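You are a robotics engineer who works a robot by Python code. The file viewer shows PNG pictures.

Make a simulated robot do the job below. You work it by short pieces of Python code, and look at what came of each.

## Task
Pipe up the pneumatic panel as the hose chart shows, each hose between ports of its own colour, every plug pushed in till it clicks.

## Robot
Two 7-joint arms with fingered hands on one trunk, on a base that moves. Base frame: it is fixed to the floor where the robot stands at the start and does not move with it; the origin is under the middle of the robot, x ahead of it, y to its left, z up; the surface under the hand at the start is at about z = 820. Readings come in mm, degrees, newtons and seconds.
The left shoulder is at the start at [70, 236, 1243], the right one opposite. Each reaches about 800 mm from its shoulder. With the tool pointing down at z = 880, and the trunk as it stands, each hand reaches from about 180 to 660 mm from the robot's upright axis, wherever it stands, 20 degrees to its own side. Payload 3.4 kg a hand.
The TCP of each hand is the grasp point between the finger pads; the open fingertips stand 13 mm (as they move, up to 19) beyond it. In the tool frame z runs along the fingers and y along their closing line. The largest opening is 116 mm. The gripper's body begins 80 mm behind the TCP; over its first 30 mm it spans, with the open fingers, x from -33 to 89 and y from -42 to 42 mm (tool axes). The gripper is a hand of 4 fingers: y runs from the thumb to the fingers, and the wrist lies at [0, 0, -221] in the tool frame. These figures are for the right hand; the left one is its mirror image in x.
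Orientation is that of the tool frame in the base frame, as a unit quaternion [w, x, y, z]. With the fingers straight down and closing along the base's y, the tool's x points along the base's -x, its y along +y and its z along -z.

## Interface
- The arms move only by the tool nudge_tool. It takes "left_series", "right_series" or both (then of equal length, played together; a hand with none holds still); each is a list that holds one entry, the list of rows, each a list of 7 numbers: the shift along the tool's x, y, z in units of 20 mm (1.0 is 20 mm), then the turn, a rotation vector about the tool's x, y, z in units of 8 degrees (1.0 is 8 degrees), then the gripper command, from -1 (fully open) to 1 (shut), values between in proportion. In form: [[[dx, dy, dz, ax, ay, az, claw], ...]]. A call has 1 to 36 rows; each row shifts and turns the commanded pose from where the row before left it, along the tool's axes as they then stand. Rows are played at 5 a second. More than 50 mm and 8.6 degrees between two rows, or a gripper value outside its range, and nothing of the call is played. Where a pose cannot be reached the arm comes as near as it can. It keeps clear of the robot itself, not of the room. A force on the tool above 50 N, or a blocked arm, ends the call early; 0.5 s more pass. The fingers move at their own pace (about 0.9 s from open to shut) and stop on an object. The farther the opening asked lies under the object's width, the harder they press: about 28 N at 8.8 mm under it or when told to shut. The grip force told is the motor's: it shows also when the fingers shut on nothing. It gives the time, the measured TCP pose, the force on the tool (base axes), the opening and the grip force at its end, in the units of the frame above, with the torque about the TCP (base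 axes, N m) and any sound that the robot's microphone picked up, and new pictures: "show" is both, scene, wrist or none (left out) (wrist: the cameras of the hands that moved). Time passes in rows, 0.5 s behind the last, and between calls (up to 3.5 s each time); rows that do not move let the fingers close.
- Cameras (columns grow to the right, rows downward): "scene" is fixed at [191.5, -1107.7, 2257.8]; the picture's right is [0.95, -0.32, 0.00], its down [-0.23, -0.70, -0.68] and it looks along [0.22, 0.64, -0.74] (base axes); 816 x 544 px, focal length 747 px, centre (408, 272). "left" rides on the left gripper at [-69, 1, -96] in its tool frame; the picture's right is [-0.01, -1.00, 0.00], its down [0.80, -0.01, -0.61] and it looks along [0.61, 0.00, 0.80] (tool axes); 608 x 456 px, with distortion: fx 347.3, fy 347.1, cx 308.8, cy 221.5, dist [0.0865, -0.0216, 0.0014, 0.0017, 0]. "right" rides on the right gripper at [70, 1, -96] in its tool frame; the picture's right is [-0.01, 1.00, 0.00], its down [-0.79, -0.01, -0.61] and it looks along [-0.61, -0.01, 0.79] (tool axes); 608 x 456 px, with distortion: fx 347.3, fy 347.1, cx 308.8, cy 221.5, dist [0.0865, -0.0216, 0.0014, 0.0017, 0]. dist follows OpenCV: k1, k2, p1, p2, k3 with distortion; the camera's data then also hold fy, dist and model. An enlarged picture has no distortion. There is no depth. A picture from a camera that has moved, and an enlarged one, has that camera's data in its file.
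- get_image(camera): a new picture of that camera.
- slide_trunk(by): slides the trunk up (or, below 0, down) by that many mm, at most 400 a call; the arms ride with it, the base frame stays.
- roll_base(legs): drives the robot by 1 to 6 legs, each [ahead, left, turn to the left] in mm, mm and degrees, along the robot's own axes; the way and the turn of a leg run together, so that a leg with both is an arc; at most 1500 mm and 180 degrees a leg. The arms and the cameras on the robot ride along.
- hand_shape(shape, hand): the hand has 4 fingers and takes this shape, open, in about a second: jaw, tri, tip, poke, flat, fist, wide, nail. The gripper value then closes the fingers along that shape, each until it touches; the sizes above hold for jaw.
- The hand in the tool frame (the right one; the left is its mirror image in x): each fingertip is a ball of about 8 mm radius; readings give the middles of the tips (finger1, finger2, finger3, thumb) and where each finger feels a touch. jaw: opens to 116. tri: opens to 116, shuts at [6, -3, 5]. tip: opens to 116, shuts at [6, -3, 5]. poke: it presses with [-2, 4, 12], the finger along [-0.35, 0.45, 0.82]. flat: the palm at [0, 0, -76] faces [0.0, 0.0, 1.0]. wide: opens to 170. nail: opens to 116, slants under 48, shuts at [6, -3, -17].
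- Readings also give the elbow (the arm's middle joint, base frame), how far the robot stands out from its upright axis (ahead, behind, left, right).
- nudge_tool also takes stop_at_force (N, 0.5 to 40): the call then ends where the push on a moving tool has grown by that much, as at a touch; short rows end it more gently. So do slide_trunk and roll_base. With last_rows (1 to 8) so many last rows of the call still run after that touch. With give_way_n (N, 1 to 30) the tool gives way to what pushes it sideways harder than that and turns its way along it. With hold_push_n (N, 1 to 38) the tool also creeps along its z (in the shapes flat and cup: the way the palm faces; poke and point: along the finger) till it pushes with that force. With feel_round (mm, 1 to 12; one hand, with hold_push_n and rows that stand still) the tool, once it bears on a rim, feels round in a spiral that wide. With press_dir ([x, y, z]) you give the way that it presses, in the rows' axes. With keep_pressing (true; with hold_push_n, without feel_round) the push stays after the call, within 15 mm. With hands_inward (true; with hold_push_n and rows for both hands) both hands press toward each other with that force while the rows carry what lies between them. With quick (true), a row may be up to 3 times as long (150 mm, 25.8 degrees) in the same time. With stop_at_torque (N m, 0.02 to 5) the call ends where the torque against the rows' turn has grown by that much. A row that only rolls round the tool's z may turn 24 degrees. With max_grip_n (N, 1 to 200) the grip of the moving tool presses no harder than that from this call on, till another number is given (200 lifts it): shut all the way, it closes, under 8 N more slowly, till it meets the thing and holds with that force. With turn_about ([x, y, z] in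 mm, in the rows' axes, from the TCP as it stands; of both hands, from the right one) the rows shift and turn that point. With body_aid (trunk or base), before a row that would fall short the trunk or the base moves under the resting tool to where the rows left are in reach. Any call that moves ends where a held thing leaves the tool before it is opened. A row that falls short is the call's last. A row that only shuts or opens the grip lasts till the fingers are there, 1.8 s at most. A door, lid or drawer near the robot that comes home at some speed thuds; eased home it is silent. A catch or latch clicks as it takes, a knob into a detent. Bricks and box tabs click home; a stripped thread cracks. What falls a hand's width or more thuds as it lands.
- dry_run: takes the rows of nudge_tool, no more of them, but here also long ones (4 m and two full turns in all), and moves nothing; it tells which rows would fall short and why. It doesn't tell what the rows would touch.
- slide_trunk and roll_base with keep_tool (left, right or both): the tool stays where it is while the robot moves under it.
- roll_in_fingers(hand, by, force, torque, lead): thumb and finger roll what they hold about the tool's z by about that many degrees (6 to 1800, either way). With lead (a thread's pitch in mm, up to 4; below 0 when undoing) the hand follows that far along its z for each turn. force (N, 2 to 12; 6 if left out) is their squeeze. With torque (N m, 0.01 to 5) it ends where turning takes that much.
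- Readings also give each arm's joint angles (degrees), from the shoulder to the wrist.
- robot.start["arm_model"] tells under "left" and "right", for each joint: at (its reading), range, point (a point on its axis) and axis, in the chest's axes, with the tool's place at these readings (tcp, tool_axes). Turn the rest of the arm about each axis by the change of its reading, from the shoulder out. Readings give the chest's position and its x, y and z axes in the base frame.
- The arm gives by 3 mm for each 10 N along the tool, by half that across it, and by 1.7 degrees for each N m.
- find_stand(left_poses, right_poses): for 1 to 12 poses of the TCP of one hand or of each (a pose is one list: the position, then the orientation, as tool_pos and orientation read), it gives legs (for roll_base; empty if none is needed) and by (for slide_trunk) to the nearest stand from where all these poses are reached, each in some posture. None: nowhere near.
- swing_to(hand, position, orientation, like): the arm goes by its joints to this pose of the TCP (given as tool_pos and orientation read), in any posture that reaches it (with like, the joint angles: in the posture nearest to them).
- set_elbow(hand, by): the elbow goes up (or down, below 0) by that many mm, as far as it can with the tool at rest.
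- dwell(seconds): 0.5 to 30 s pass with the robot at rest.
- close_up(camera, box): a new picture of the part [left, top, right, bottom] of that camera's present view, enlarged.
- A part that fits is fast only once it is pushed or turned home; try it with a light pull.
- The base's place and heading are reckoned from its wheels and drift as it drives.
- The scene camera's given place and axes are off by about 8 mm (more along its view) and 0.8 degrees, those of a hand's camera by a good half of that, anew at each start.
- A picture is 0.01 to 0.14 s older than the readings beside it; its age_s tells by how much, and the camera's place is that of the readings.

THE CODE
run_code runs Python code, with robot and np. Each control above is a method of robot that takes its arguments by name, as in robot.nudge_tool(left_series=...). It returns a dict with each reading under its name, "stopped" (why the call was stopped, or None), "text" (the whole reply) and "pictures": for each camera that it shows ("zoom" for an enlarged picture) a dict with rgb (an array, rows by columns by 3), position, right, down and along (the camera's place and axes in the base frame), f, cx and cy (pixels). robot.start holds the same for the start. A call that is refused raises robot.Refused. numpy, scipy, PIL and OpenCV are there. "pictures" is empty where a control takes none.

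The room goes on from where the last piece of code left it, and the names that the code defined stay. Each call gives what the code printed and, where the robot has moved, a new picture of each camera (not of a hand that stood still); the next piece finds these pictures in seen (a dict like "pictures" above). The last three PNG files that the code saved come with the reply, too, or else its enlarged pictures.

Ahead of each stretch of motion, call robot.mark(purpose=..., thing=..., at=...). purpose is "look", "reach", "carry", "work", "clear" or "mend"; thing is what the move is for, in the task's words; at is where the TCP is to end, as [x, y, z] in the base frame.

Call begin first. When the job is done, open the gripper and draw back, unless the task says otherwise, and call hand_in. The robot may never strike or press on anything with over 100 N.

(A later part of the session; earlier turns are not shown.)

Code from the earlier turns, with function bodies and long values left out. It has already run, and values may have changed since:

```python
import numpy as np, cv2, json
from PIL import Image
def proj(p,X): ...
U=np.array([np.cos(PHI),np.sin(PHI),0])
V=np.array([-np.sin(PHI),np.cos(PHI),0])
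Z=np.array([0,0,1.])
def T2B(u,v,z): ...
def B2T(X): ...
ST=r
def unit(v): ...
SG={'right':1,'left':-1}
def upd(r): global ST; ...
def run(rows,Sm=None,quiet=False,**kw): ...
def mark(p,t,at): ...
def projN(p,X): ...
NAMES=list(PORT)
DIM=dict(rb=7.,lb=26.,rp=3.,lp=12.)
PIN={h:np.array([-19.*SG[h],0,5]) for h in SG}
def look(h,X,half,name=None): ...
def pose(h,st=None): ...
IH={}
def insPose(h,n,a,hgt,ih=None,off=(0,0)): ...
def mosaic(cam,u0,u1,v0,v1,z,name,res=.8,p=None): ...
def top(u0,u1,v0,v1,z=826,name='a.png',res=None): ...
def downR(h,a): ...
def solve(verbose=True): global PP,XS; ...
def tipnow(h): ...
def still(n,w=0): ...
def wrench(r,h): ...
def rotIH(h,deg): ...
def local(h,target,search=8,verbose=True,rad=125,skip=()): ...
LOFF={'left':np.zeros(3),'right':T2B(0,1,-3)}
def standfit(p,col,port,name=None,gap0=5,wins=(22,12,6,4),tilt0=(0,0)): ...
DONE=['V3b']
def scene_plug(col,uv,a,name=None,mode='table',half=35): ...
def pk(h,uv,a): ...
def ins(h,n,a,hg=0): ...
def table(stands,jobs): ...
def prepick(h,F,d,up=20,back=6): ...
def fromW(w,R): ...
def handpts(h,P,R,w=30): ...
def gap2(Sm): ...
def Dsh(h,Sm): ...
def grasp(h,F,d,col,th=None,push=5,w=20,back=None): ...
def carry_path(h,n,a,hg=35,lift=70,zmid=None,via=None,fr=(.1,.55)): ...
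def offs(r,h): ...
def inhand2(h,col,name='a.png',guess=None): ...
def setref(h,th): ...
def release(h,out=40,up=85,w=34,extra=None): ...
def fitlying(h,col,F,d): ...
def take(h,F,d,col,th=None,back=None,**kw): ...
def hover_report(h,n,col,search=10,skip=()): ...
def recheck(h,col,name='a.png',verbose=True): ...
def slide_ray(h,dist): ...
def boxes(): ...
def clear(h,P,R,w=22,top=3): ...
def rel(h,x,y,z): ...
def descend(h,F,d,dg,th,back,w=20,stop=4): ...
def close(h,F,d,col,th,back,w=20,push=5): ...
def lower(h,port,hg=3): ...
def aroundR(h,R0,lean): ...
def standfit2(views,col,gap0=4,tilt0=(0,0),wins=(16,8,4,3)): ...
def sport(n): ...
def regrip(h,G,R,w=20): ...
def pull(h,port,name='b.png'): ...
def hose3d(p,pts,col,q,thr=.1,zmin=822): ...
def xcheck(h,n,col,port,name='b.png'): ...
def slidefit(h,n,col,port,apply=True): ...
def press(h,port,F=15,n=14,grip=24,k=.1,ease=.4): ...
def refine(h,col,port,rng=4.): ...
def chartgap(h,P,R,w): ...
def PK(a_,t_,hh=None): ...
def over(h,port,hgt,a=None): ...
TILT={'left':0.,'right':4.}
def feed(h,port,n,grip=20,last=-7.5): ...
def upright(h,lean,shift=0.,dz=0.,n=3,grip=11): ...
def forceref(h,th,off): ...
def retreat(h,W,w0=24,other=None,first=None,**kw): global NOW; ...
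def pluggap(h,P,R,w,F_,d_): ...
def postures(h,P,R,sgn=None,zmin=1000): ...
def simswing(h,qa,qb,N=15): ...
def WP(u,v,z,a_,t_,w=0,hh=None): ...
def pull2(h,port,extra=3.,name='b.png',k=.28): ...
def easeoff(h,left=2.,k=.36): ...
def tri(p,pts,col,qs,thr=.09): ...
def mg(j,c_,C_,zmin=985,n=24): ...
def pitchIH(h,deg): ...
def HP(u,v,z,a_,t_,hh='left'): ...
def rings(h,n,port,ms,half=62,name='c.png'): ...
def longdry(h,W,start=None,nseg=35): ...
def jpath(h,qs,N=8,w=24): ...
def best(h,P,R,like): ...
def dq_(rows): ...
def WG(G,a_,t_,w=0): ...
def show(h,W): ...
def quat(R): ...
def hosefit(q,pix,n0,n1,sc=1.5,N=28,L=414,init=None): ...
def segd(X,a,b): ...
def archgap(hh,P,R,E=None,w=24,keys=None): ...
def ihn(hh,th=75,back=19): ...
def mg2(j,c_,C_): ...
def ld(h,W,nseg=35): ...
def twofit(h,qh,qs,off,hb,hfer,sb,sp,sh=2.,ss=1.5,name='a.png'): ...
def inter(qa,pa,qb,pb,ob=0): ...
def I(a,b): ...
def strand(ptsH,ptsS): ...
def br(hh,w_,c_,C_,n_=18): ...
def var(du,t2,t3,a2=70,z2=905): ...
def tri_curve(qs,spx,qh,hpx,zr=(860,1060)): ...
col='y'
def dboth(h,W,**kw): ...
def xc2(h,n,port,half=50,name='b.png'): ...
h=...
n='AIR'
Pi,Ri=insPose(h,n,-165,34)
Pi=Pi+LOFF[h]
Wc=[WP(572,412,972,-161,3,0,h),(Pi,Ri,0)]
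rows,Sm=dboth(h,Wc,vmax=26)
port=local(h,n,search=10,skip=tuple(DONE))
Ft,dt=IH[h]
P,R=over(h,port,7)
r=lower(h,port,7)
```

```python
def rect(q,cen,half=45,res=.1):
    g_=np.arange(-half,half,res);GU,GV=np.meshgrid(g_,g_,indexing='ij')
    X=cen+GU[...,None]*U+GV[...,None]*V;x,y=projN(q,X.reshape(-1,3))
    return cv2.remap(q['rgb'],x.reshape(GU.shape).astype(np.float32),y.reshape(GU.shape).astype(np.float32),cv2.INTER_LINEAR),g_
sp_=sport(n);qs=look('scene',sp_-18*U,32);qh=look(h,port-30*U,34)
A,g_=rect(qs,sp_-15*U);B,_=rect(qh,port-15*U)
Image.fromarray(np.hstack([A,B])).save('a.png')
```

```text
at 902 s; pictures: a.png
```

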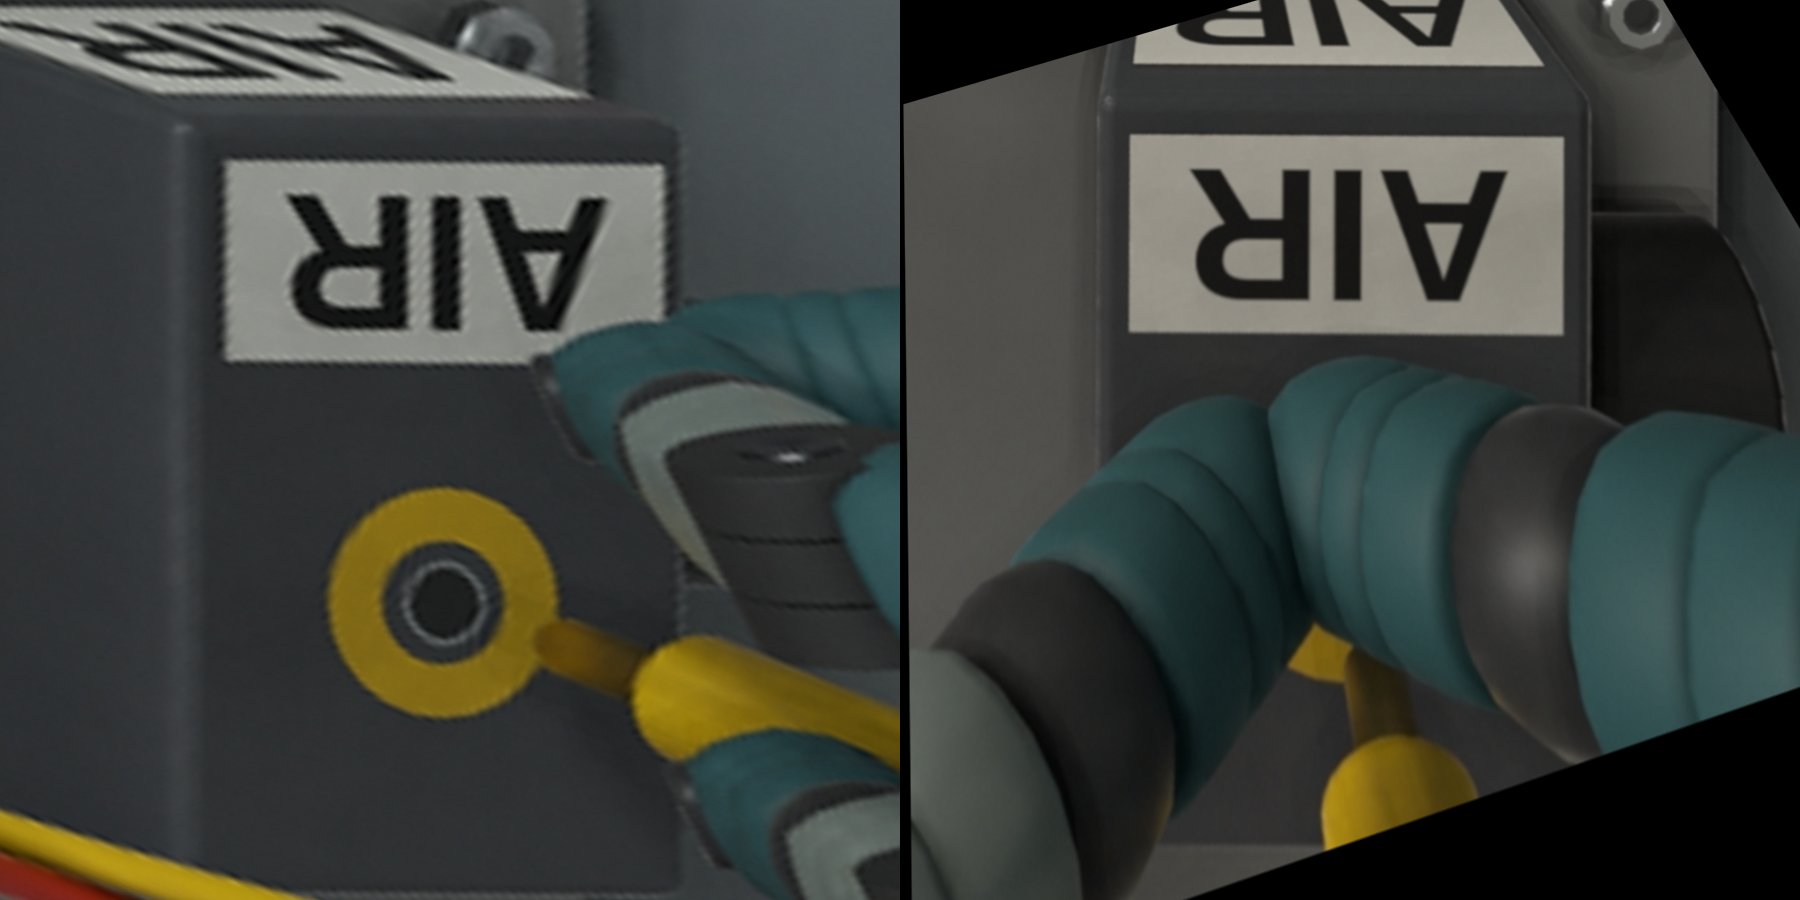

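```python
port=port-1.7*U-1.2*Z
r,e=feed(h,port,n,grip=13,last=-6.5);print(r.get('heard'),B2T(np.array(ST[h+'_ft_force'])))
q=look('scene',PP[n]+12*Z,30,'b.png')
```

```text
t 903.7 stopped: None
  left T [592.3 416.2 892.1] F [0.3, -0.3, 5.4] M [0.1, -0.07, -0.01] w 0.0 g 12.8 q [38.7, 51.1, -97.3, 122.1, 20.2, -70.8, 14.1]
  * left_touch : [None, [19.2, 6.7, 5.3], [18.1, -5.8, 5.3], None]
  * left joints allow a turn about the tool's z of : [220.0, -240.0]
  touch offset 0.4 -> axis offset 0.8 (toward camera +), z 5.3, sep 11.2
  tip - port [ 0.7  0.1 -4.1]
None [ 0.3 -0.3  5.4]
at 904 s; pictures: scene, left, a.png, b.png
```

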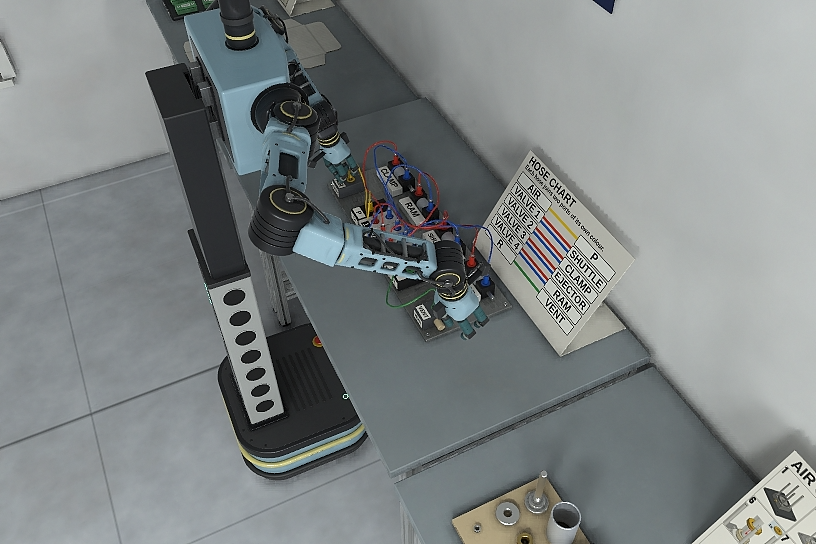

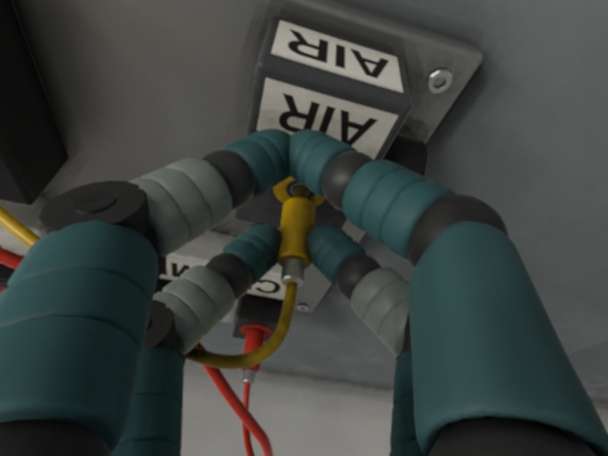

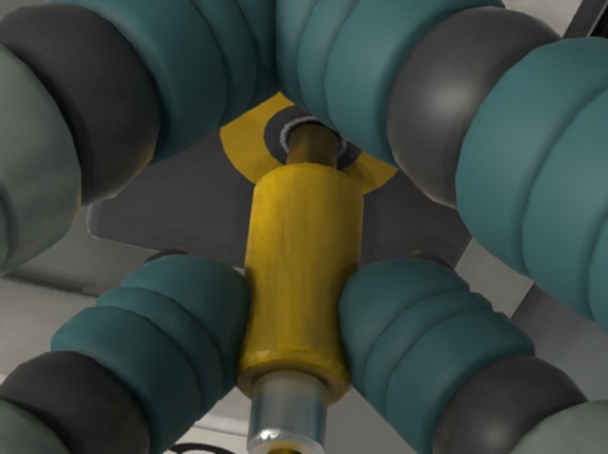

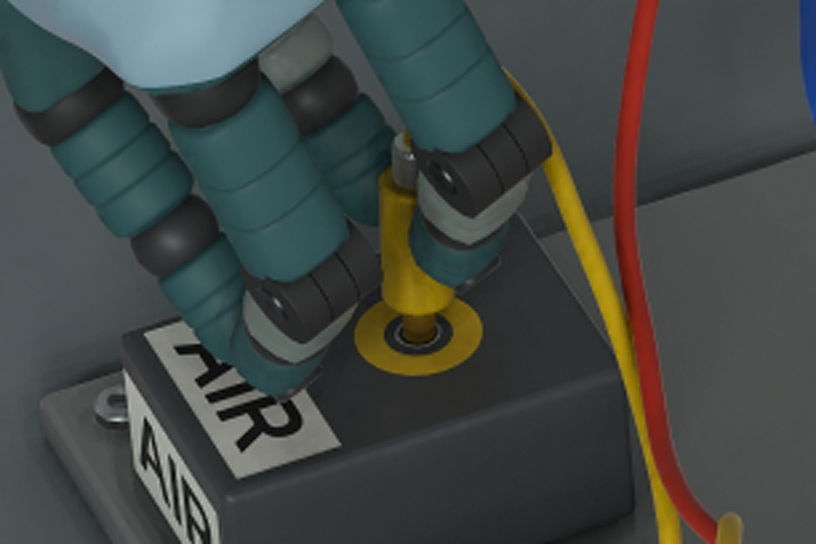

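```python
print('lean',np.degrees(np.arccos(-pose(h)[1][2,2])))
r=upright(h,7,shift=1.0,dz=0.3,n=4)
P,R=pose(h);d0=R.T@(-Z);IH[h]=(R.T@(port-4.8*Z-P)-DIM['lp']*d0,d0);TILT[h]=0
Ft,dt=IH[h];print('behind',(Ft-PIN[h])@dt,'off',(Ft-PIN[h])-((Ft-PIN[h])@dt)*dt,B2T(np.array(ST[h+'_ft_force'])))
q=look(h,port+15*Z,26,'a.png');q=look('scene',PP[n]+12*Z,30,'b.png')
```

```text
lean 14.052254941179143
t 905.6 stopped: None
  left T [591.  416.5 894.3] F [2.1, 0.6, -0.6] M [0.02, -0.07, -0.01] w 0.0 g 10.5 q [40.8, 52.0, -95.3, 120.8, 31.6, -68.4, 8.5]
  * left_touch : [None, [19.3, 6.6, 4.9], [18.0, -6.0, 4.8], None]
  * left joints allow a turn about the tool's z of : [210.0, -240.0]
  touch offset 0.4 -> axis offset 0.8 (toward camera +), z 4.8, sep 11.2
lean 7.500495572041619
behind 18.17690377990385 off [-2.   0.4 -0.2] [ 2.2  0.3 -0.6]
at 906 s; pictures: scene, left, a.png, b.png
```

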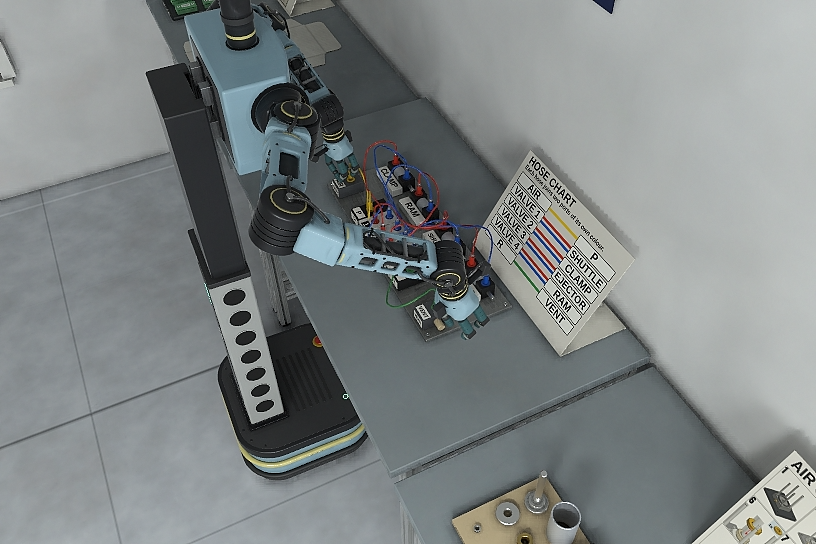

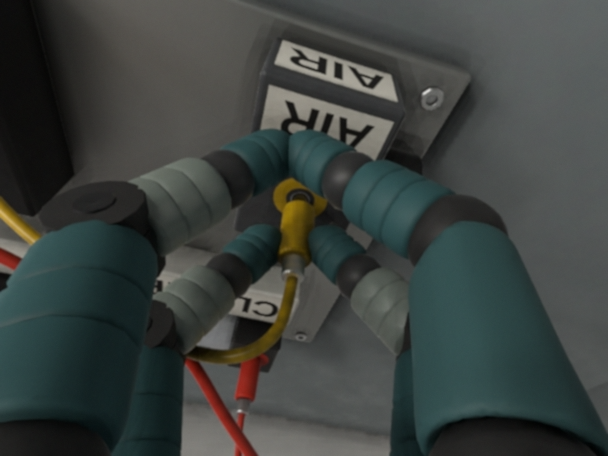

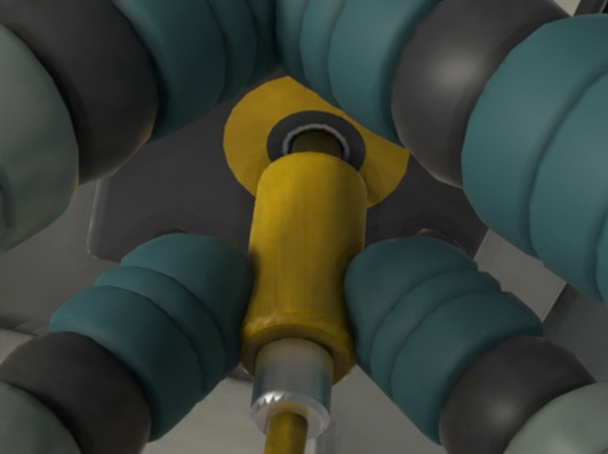

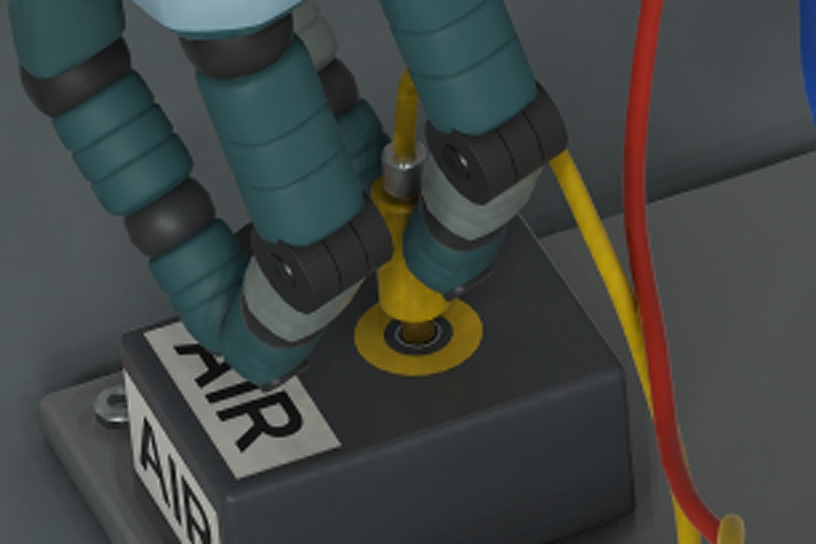

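```python
r=press(h,port,F=20,grip=28,k=0,n=13);print('heard',r.get('heard'))
q=look('scene',PP[n]+12*Z,30,'b.png')
```

```text
t 908.4 stopped: None
  left T [591.  415.4 884.3] F [-0.6, 2.8, 19.9] M [0.21, -0.37, 0.03] w 1.4 g 28.7 q [39.8, 51.0, -95.6, 118.8, 29.7, -67.3, 9.1]
  * left_mean force : [-0.19, 1.82, 14.61]
  * left_touch : [None, [18.5, 5.6, 5.5], [18.4, -6.3, 5.4], None]
  * right_mean force : [0.06, -0.01, -0.07]
  * left joints allow a turn about the tool's z of : [210.0, -240.0]
  * heard : snap
  touch offset 0.6 -> axis offset 1.2 (toward camera +), z 5.5, sep 11.1
  tip - port [  0.3  -0.2 -12.9]
heard snap
at 908 s; pictures: scene, left, a.png, b.png
```

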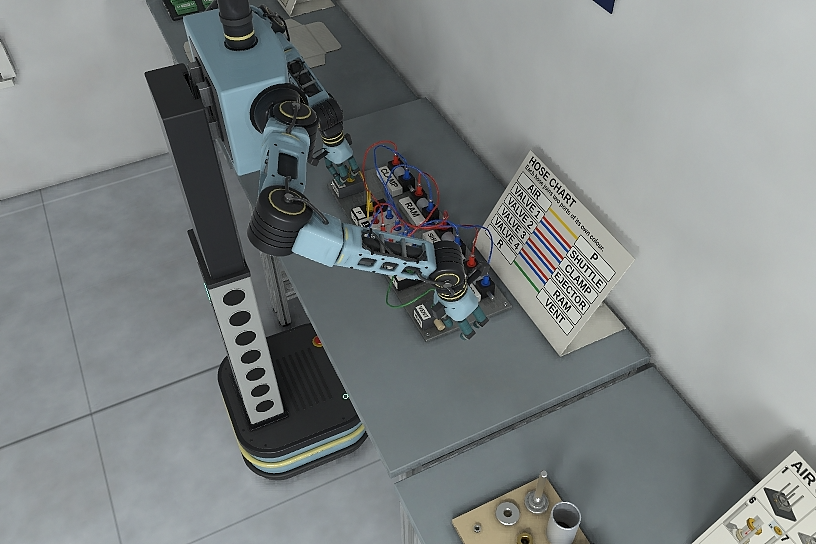

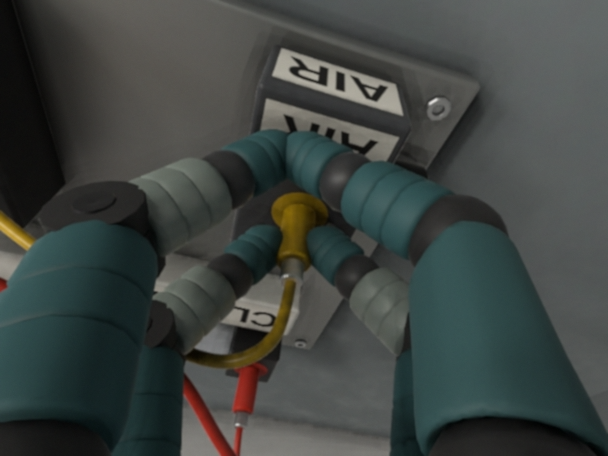

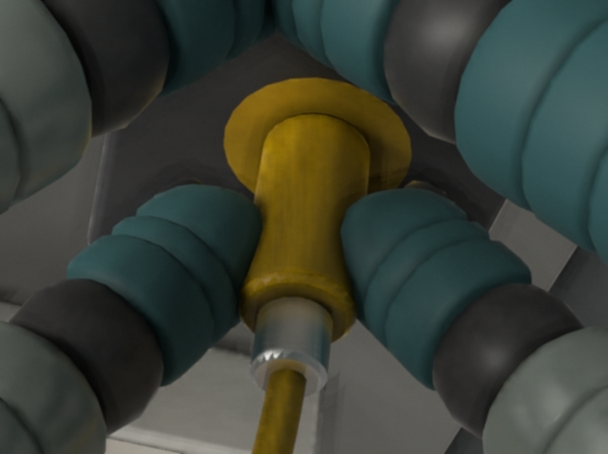

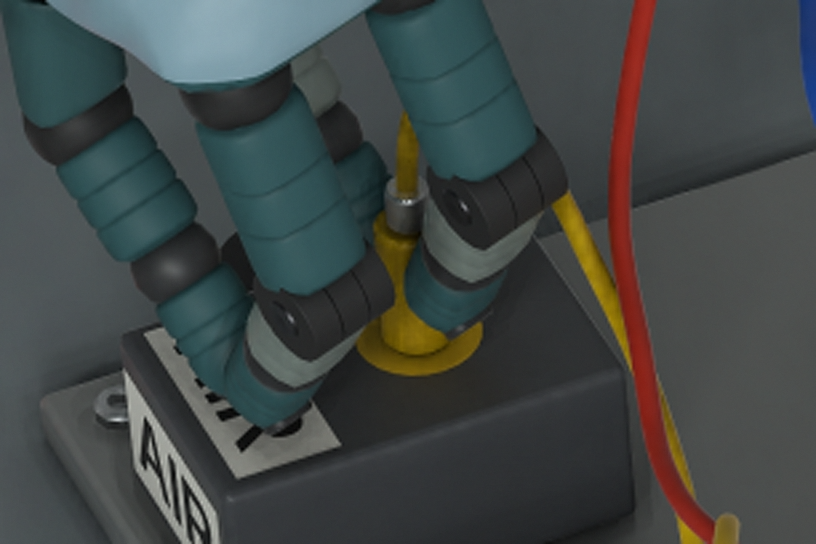

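```python
r=easeoff(h,left=1)
r=pull(h,port,'a.png')
q=look('scene',T2B(600,340,930),120,'b.png')
```

```text
eased [1.0, 0.4, 3.7]
  pull: [0.37, -0.58, -2.31] [1.2, 0.9, -4.1] None tip - port [ -0.6  -0.3 -11.9]
at 911 s; pictures: scene, a.png, b.png
```

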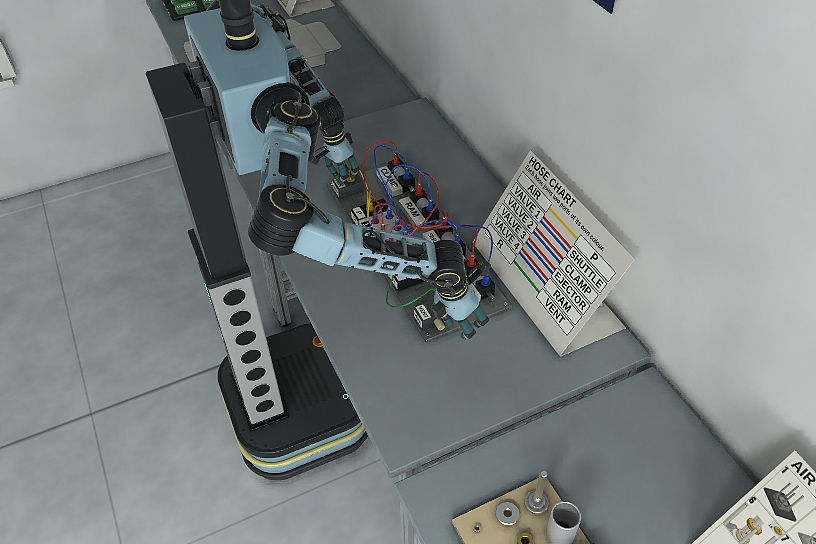

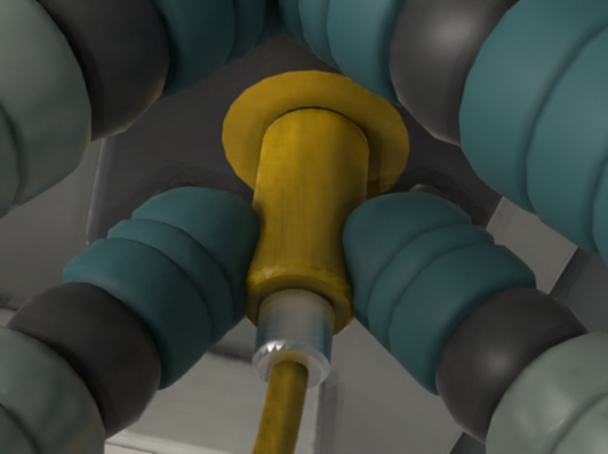

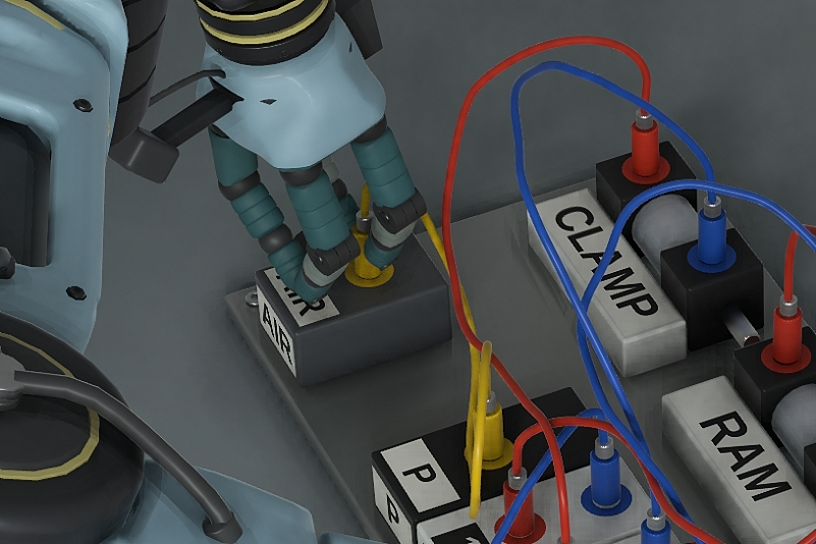

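```python
DONE.append(n);print(len(DONE))
P,R=pose(h);a=unit(R[:,0]*SG[h]*[1,1,0])
first=[(P+5*a+9*Z,R,22),(P+25*a+28*Z,R,24),(P+55*a+50*Z+8*V,R,28)]
rows,Sm=retreat(h,[WP(510,435,960,-155,15,32,h)],w0=20,first=first,vmax=30)
t_=dq_(rows);print(len(rows[h]),t_)
if 'every row' in t_:
    mark('clear','yellow hose plug in AIR',Sm[h][0][-1])
    r=run(rows,Sm,max_grip_n=20);print(r.get('heard'))
    q=look('scene',T2B(630,300,920),140,'b.png')
```

```text
20
left D 260 345 clear [(47, 'plugAIR'), (68, 'plugAIR')]
gap 607
8 every row is in reach
t 913.6 stopped: None
  left T [495.9 430.7 971.3] F [-0.6, -0.4, 0.5] M [0.02, -0.03, 0.0] w 30.2 g 0.1 q [40.5, 65.2, -88.1, 137.0, 59.0, -73.8, 9.9]
  * left joints allow a turn about the tool's z of : [190.0, -170.0]
  err left [-0.9 -0.5  0.6] 0.2
None
at 914 s; pictures: scene, left, b.png
```

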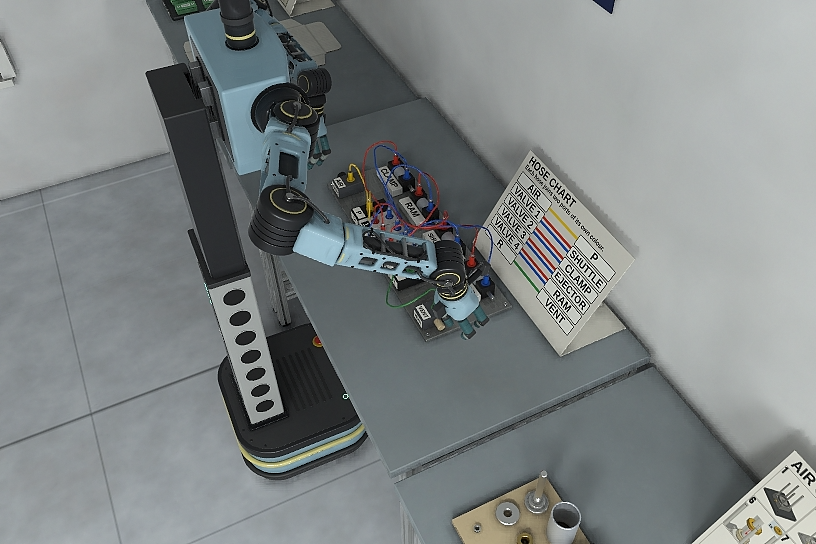

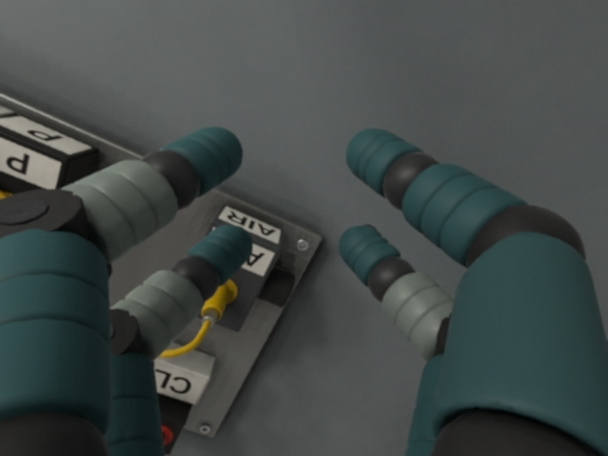

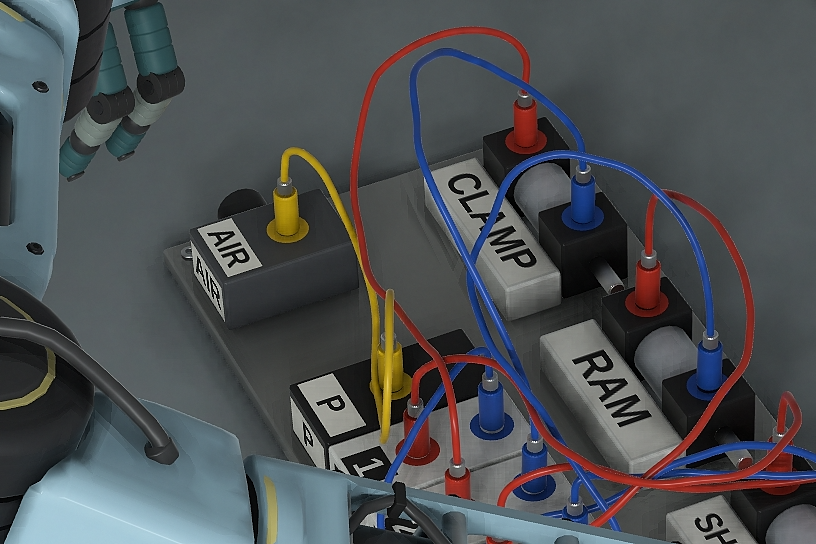

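```python
P,R=pose('left');mark('clear','finished panel',P-200*U)
r=upd(robot.roll_base(legs=[[-200,0,0]]));print(r['stopped'],r.get('heard'),r['robot x, y, heading'])
q=look('scene',T2B(660,170,900),215,'a.png')
tiles=[];GAP={}
for nm in NAMES:
    sp_=sport(nm);q=look('scene',sp_+14*Z,22)
    im=q['rgb'][:,408-190:408+190].copy();im=cv2.resize(im,None,fx=.8,fy=.8,interpolation=cv2.INTER_AREA)
    cv2.putText(im,nm,(6,26),cv2.FONT_HERSHEY_SIMPLEX,.9,(255,255,255),2);tiles.append(im)
Image.fromarray(np.vstack([np.hstack(tiles[0:5]),np.hstack(tiles[5:10])])).save('b.png')
Image.fromarray(np.vstack([np.hstack(tiles[10:15]),np.hstack(tiles[15:20])])).save('c.png')
```

```text
None None [54.1, 285.8, 5.8]
at 916 s; pictures: scene, right, left, a.png, b.png, c.png
```

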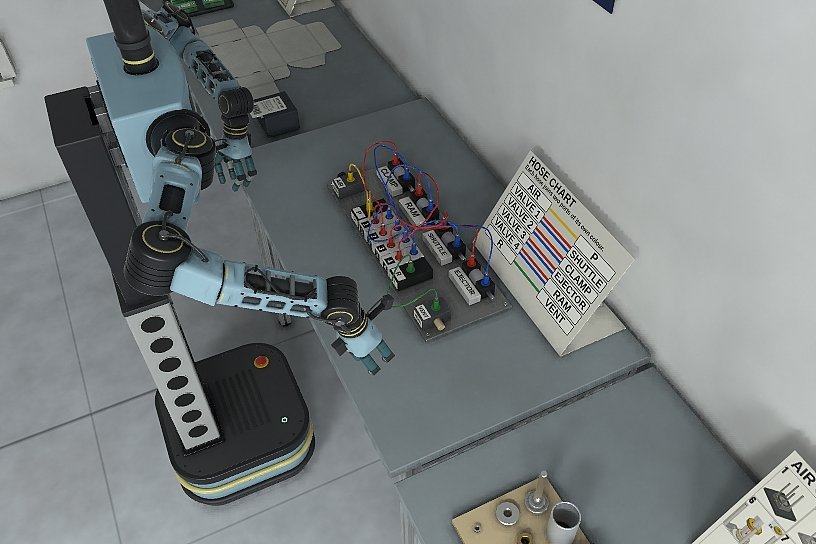

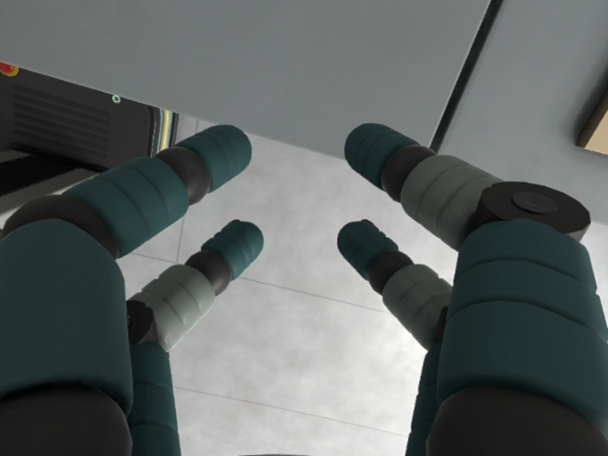

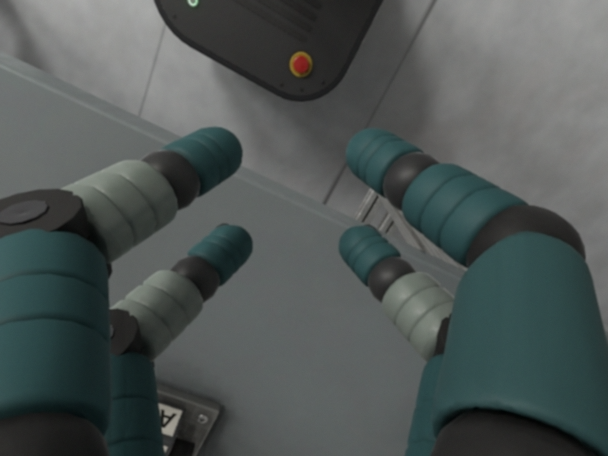

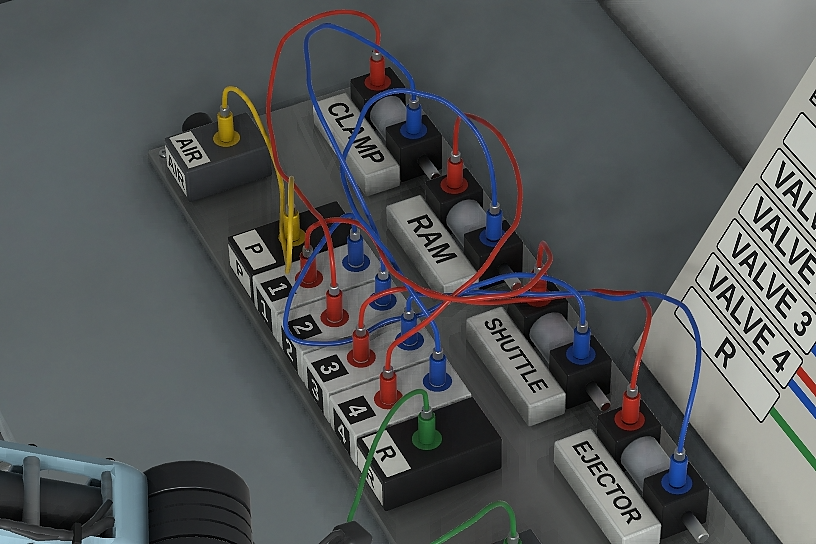

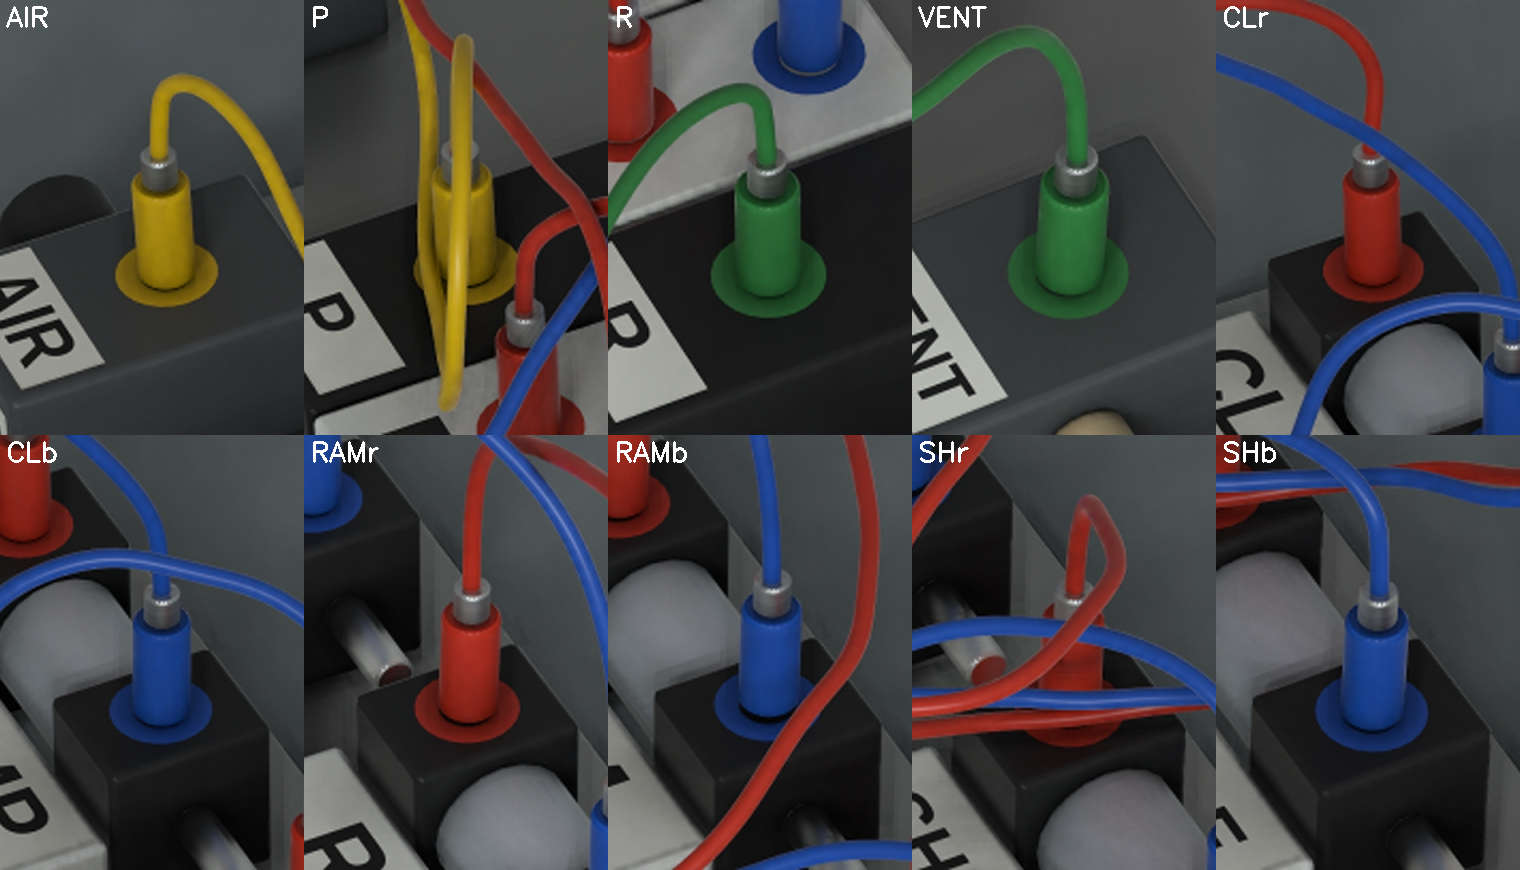

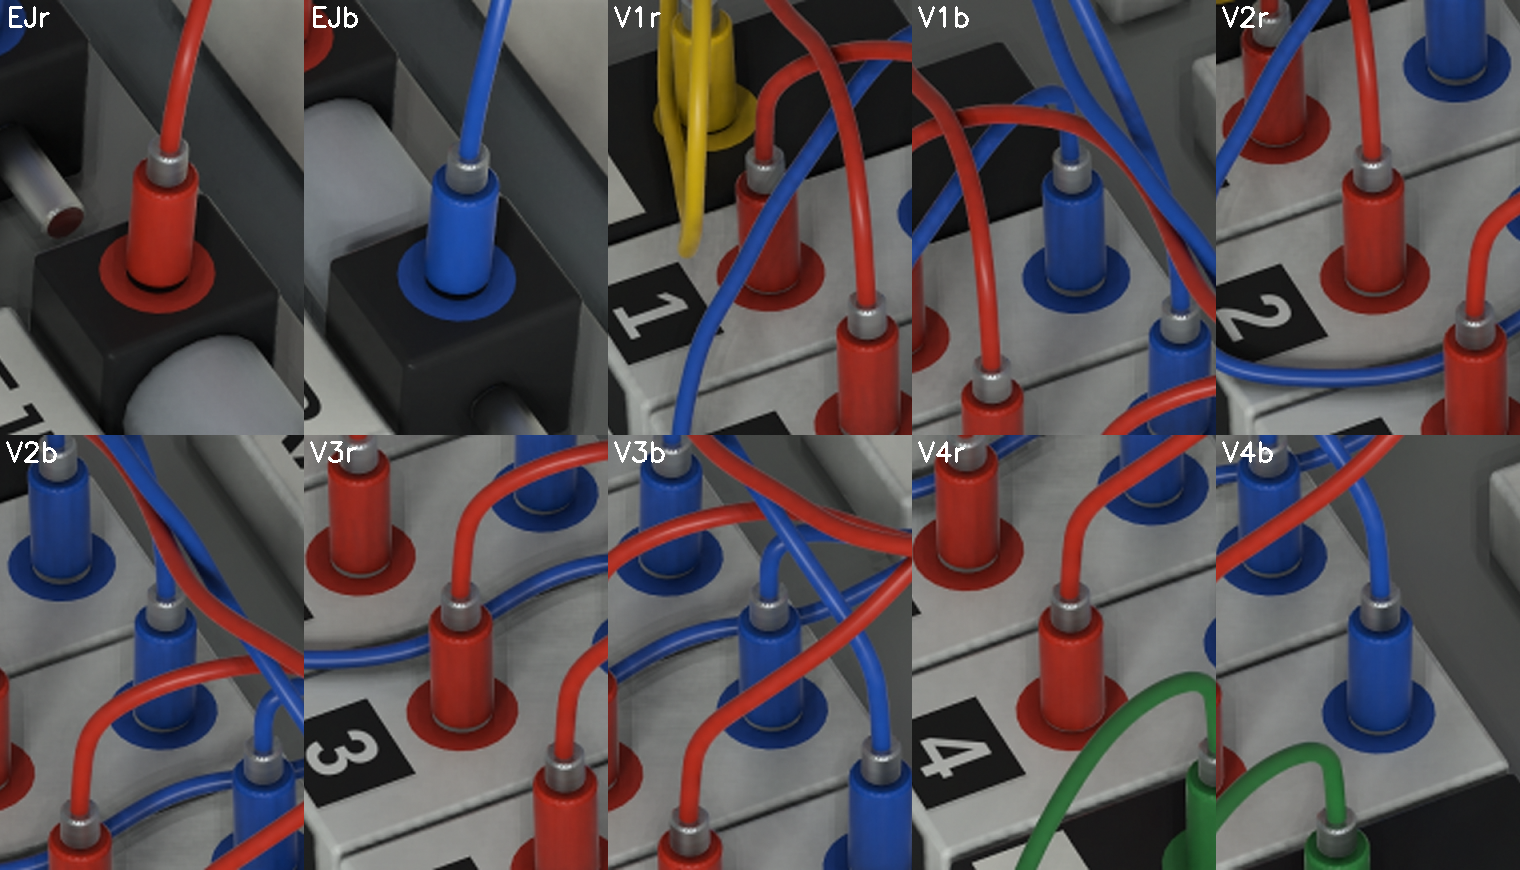

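```python
def prof(nm,N=4):
    sp_=sport(nm);ims=[]
    for i in range(N):
        q=look('scene',sp_+4*Z,18);ims.append(q['rgb'].astype(float))
    q['rgb']=np.mean(ims,0).astype(np.uint8)
    w=q['position']-sp_;el=np.arctan2(w[2],np.linalg.norm(w[:2]));f_=unit(w*[1,1,0]);sd=np.cross(Z,f_)
    g_=np.arange(-14,14,.05);GA,GB=np.meshgrid(g_,g_,indexing='ij')
    X=sp_+GA[...,None]*f_+GB[...,None]*sd;x,y=projN(q,X.reshape(-1,3))
    im=cv2.remap(q['rgb'],x.reshape(GA.shape).astype(np.float32),y.reshape(GA.shape).astype(np.float32),cv2.INTER_CUBIC)
    return im,g_,el
tiles=[];PR={}
for nm in NAMES:
    im,g_,el=prof(nm);PR[nm]=(im,el)
    t=np.clip(im[250:,130:430].astype(float)*1.7,0,255).astype(np.uint8)
    for r_ in(6.5,11.4):
        yy=int((r_+14)/.05)-250;cv2.line(t,(0,yy),(25,yy),(255,255,255),1);cv2.line(t,(275,yy),(300,yy),(255,255,255),1)
    cv2.putText(t,nm,(6,26),cv2.FONT_HERSHEY_SIMPLEX,.9,(255,255,255),2);tiles.append(t)
Image.fromarray(np.vstack([np.hstack(tiles[i:i+5]) for i in range(0,20,5)])).save('a.png')
print({k:round(np.degrees(v[1])) for k,v in PR.items()})
```

```text
{'AIR': 40, 'P': 42, 'R': 47, 'VENT': 50, 'CLr': 39, 'CLb': 40, 'RAMr': 41, 'RAMb': 43, 'SHr': 44, 'SHb': 45, 'EJr': 47, 'EJb': 48, 'V1r': 43, 'V1b': 43, 'V2r': 44, 'V2b': 44, 'V3r': 45, 'V3b': 45, 'V4r': 46, 'V4b': 46}
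at 916 s; pictures: a.png
```

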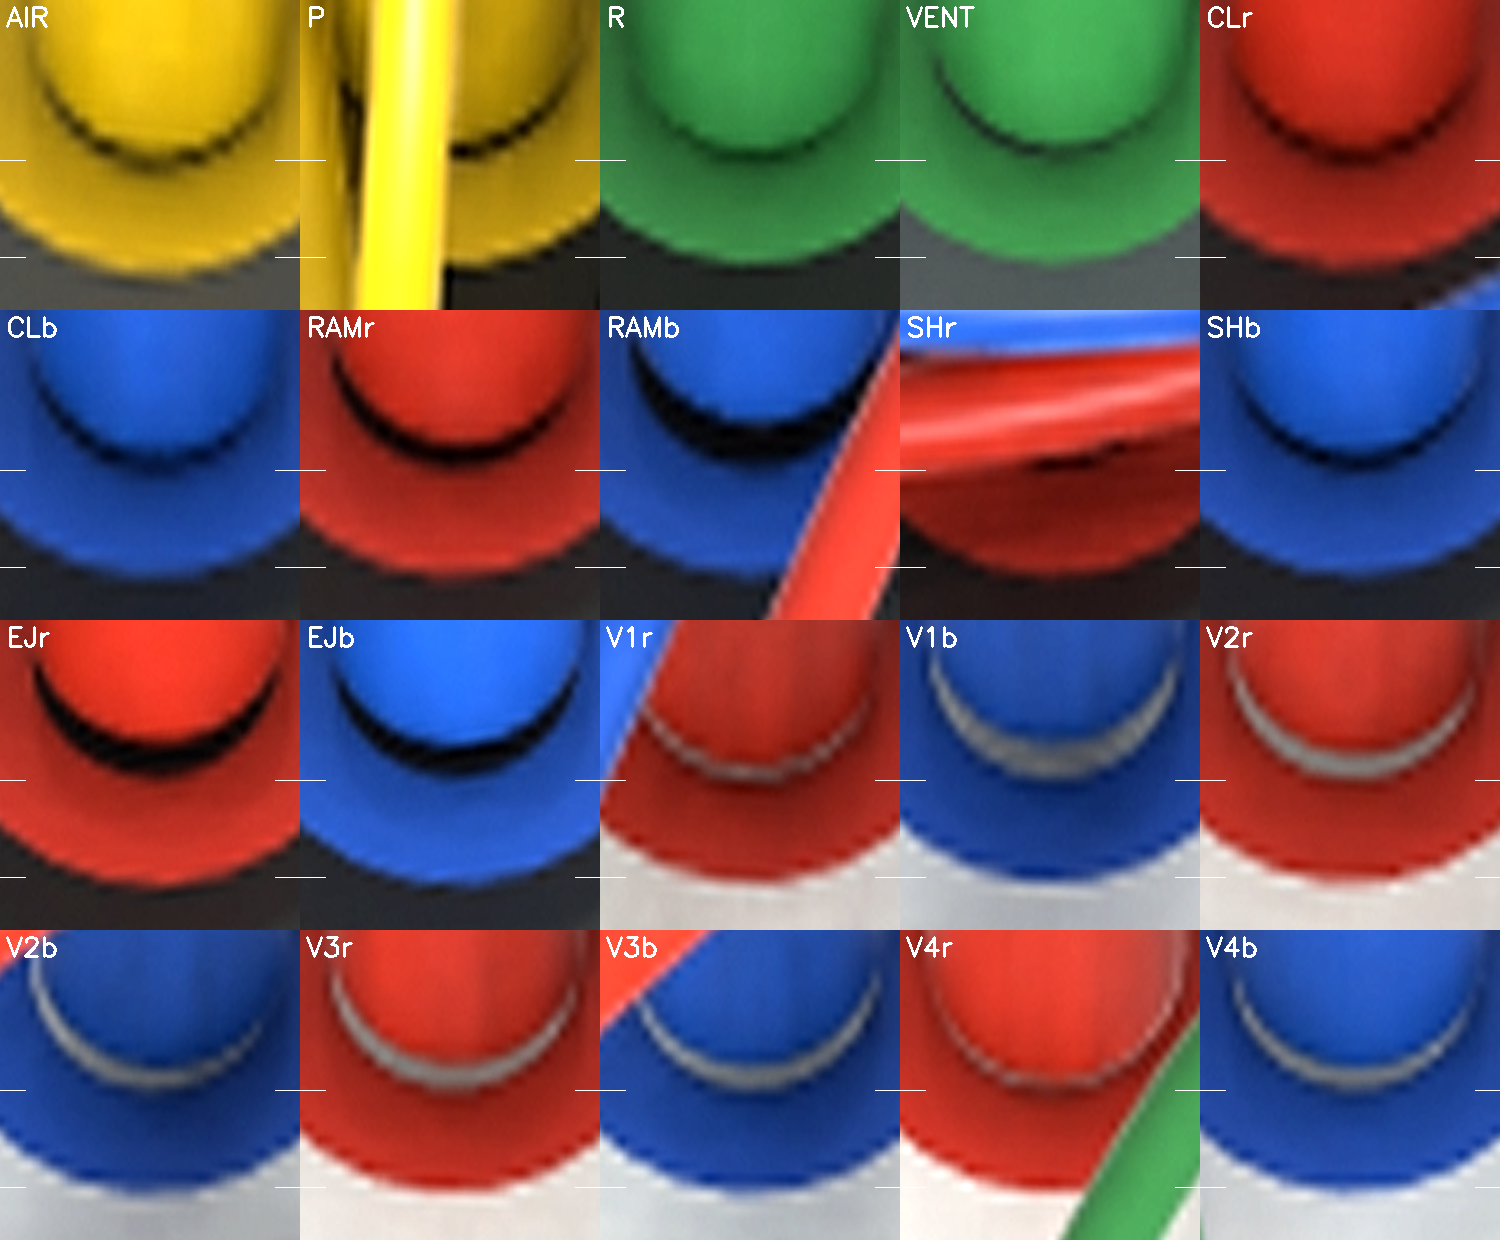

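```python
tiles=[]
for k,v in list(globals().items()):
    if isinstance(v,dict) and 'rgb' in v and k not in('q','s'):
        for nm in('RAMb','EJr','EJb','V1b'):
            X=PP[nm]+10*Z;D=(X-v['position'])@v['along']
            if D<30:continue
            x,y=proj(v,X);sc=v['f']/D;H_,W_=v['rgb'].shape[:2]
            if sc>1.7 and 25*sc<x<W_-25*sc and 25*sc<y<H_-25*sc:
                r_=int(25*sc);t=cv2.resize(v['rgb'][int(y)-r_:int(y)+r_,int(x)-r_:int(x)+r_],(250,250),interpolation=cv2.INTER_CUBIC).copy()
                cv2.putText(t,k+' '+nm,(4,20),cv2.FONT_HERSHEY_SIMPLEX,.6,(255,255,255),2);tiles.append(t)
print(len(tiles))
while len(tiles)%6:tiles.append(np.zeros((250,250,3),np.uint8))
Image.fromarray(np.vstack([np.hstack(tiles[i:i+6]) for i in range(0,len(tiles),6)])).save('a.png')
```

```text
16
at 916 s; pictures: a.png
```

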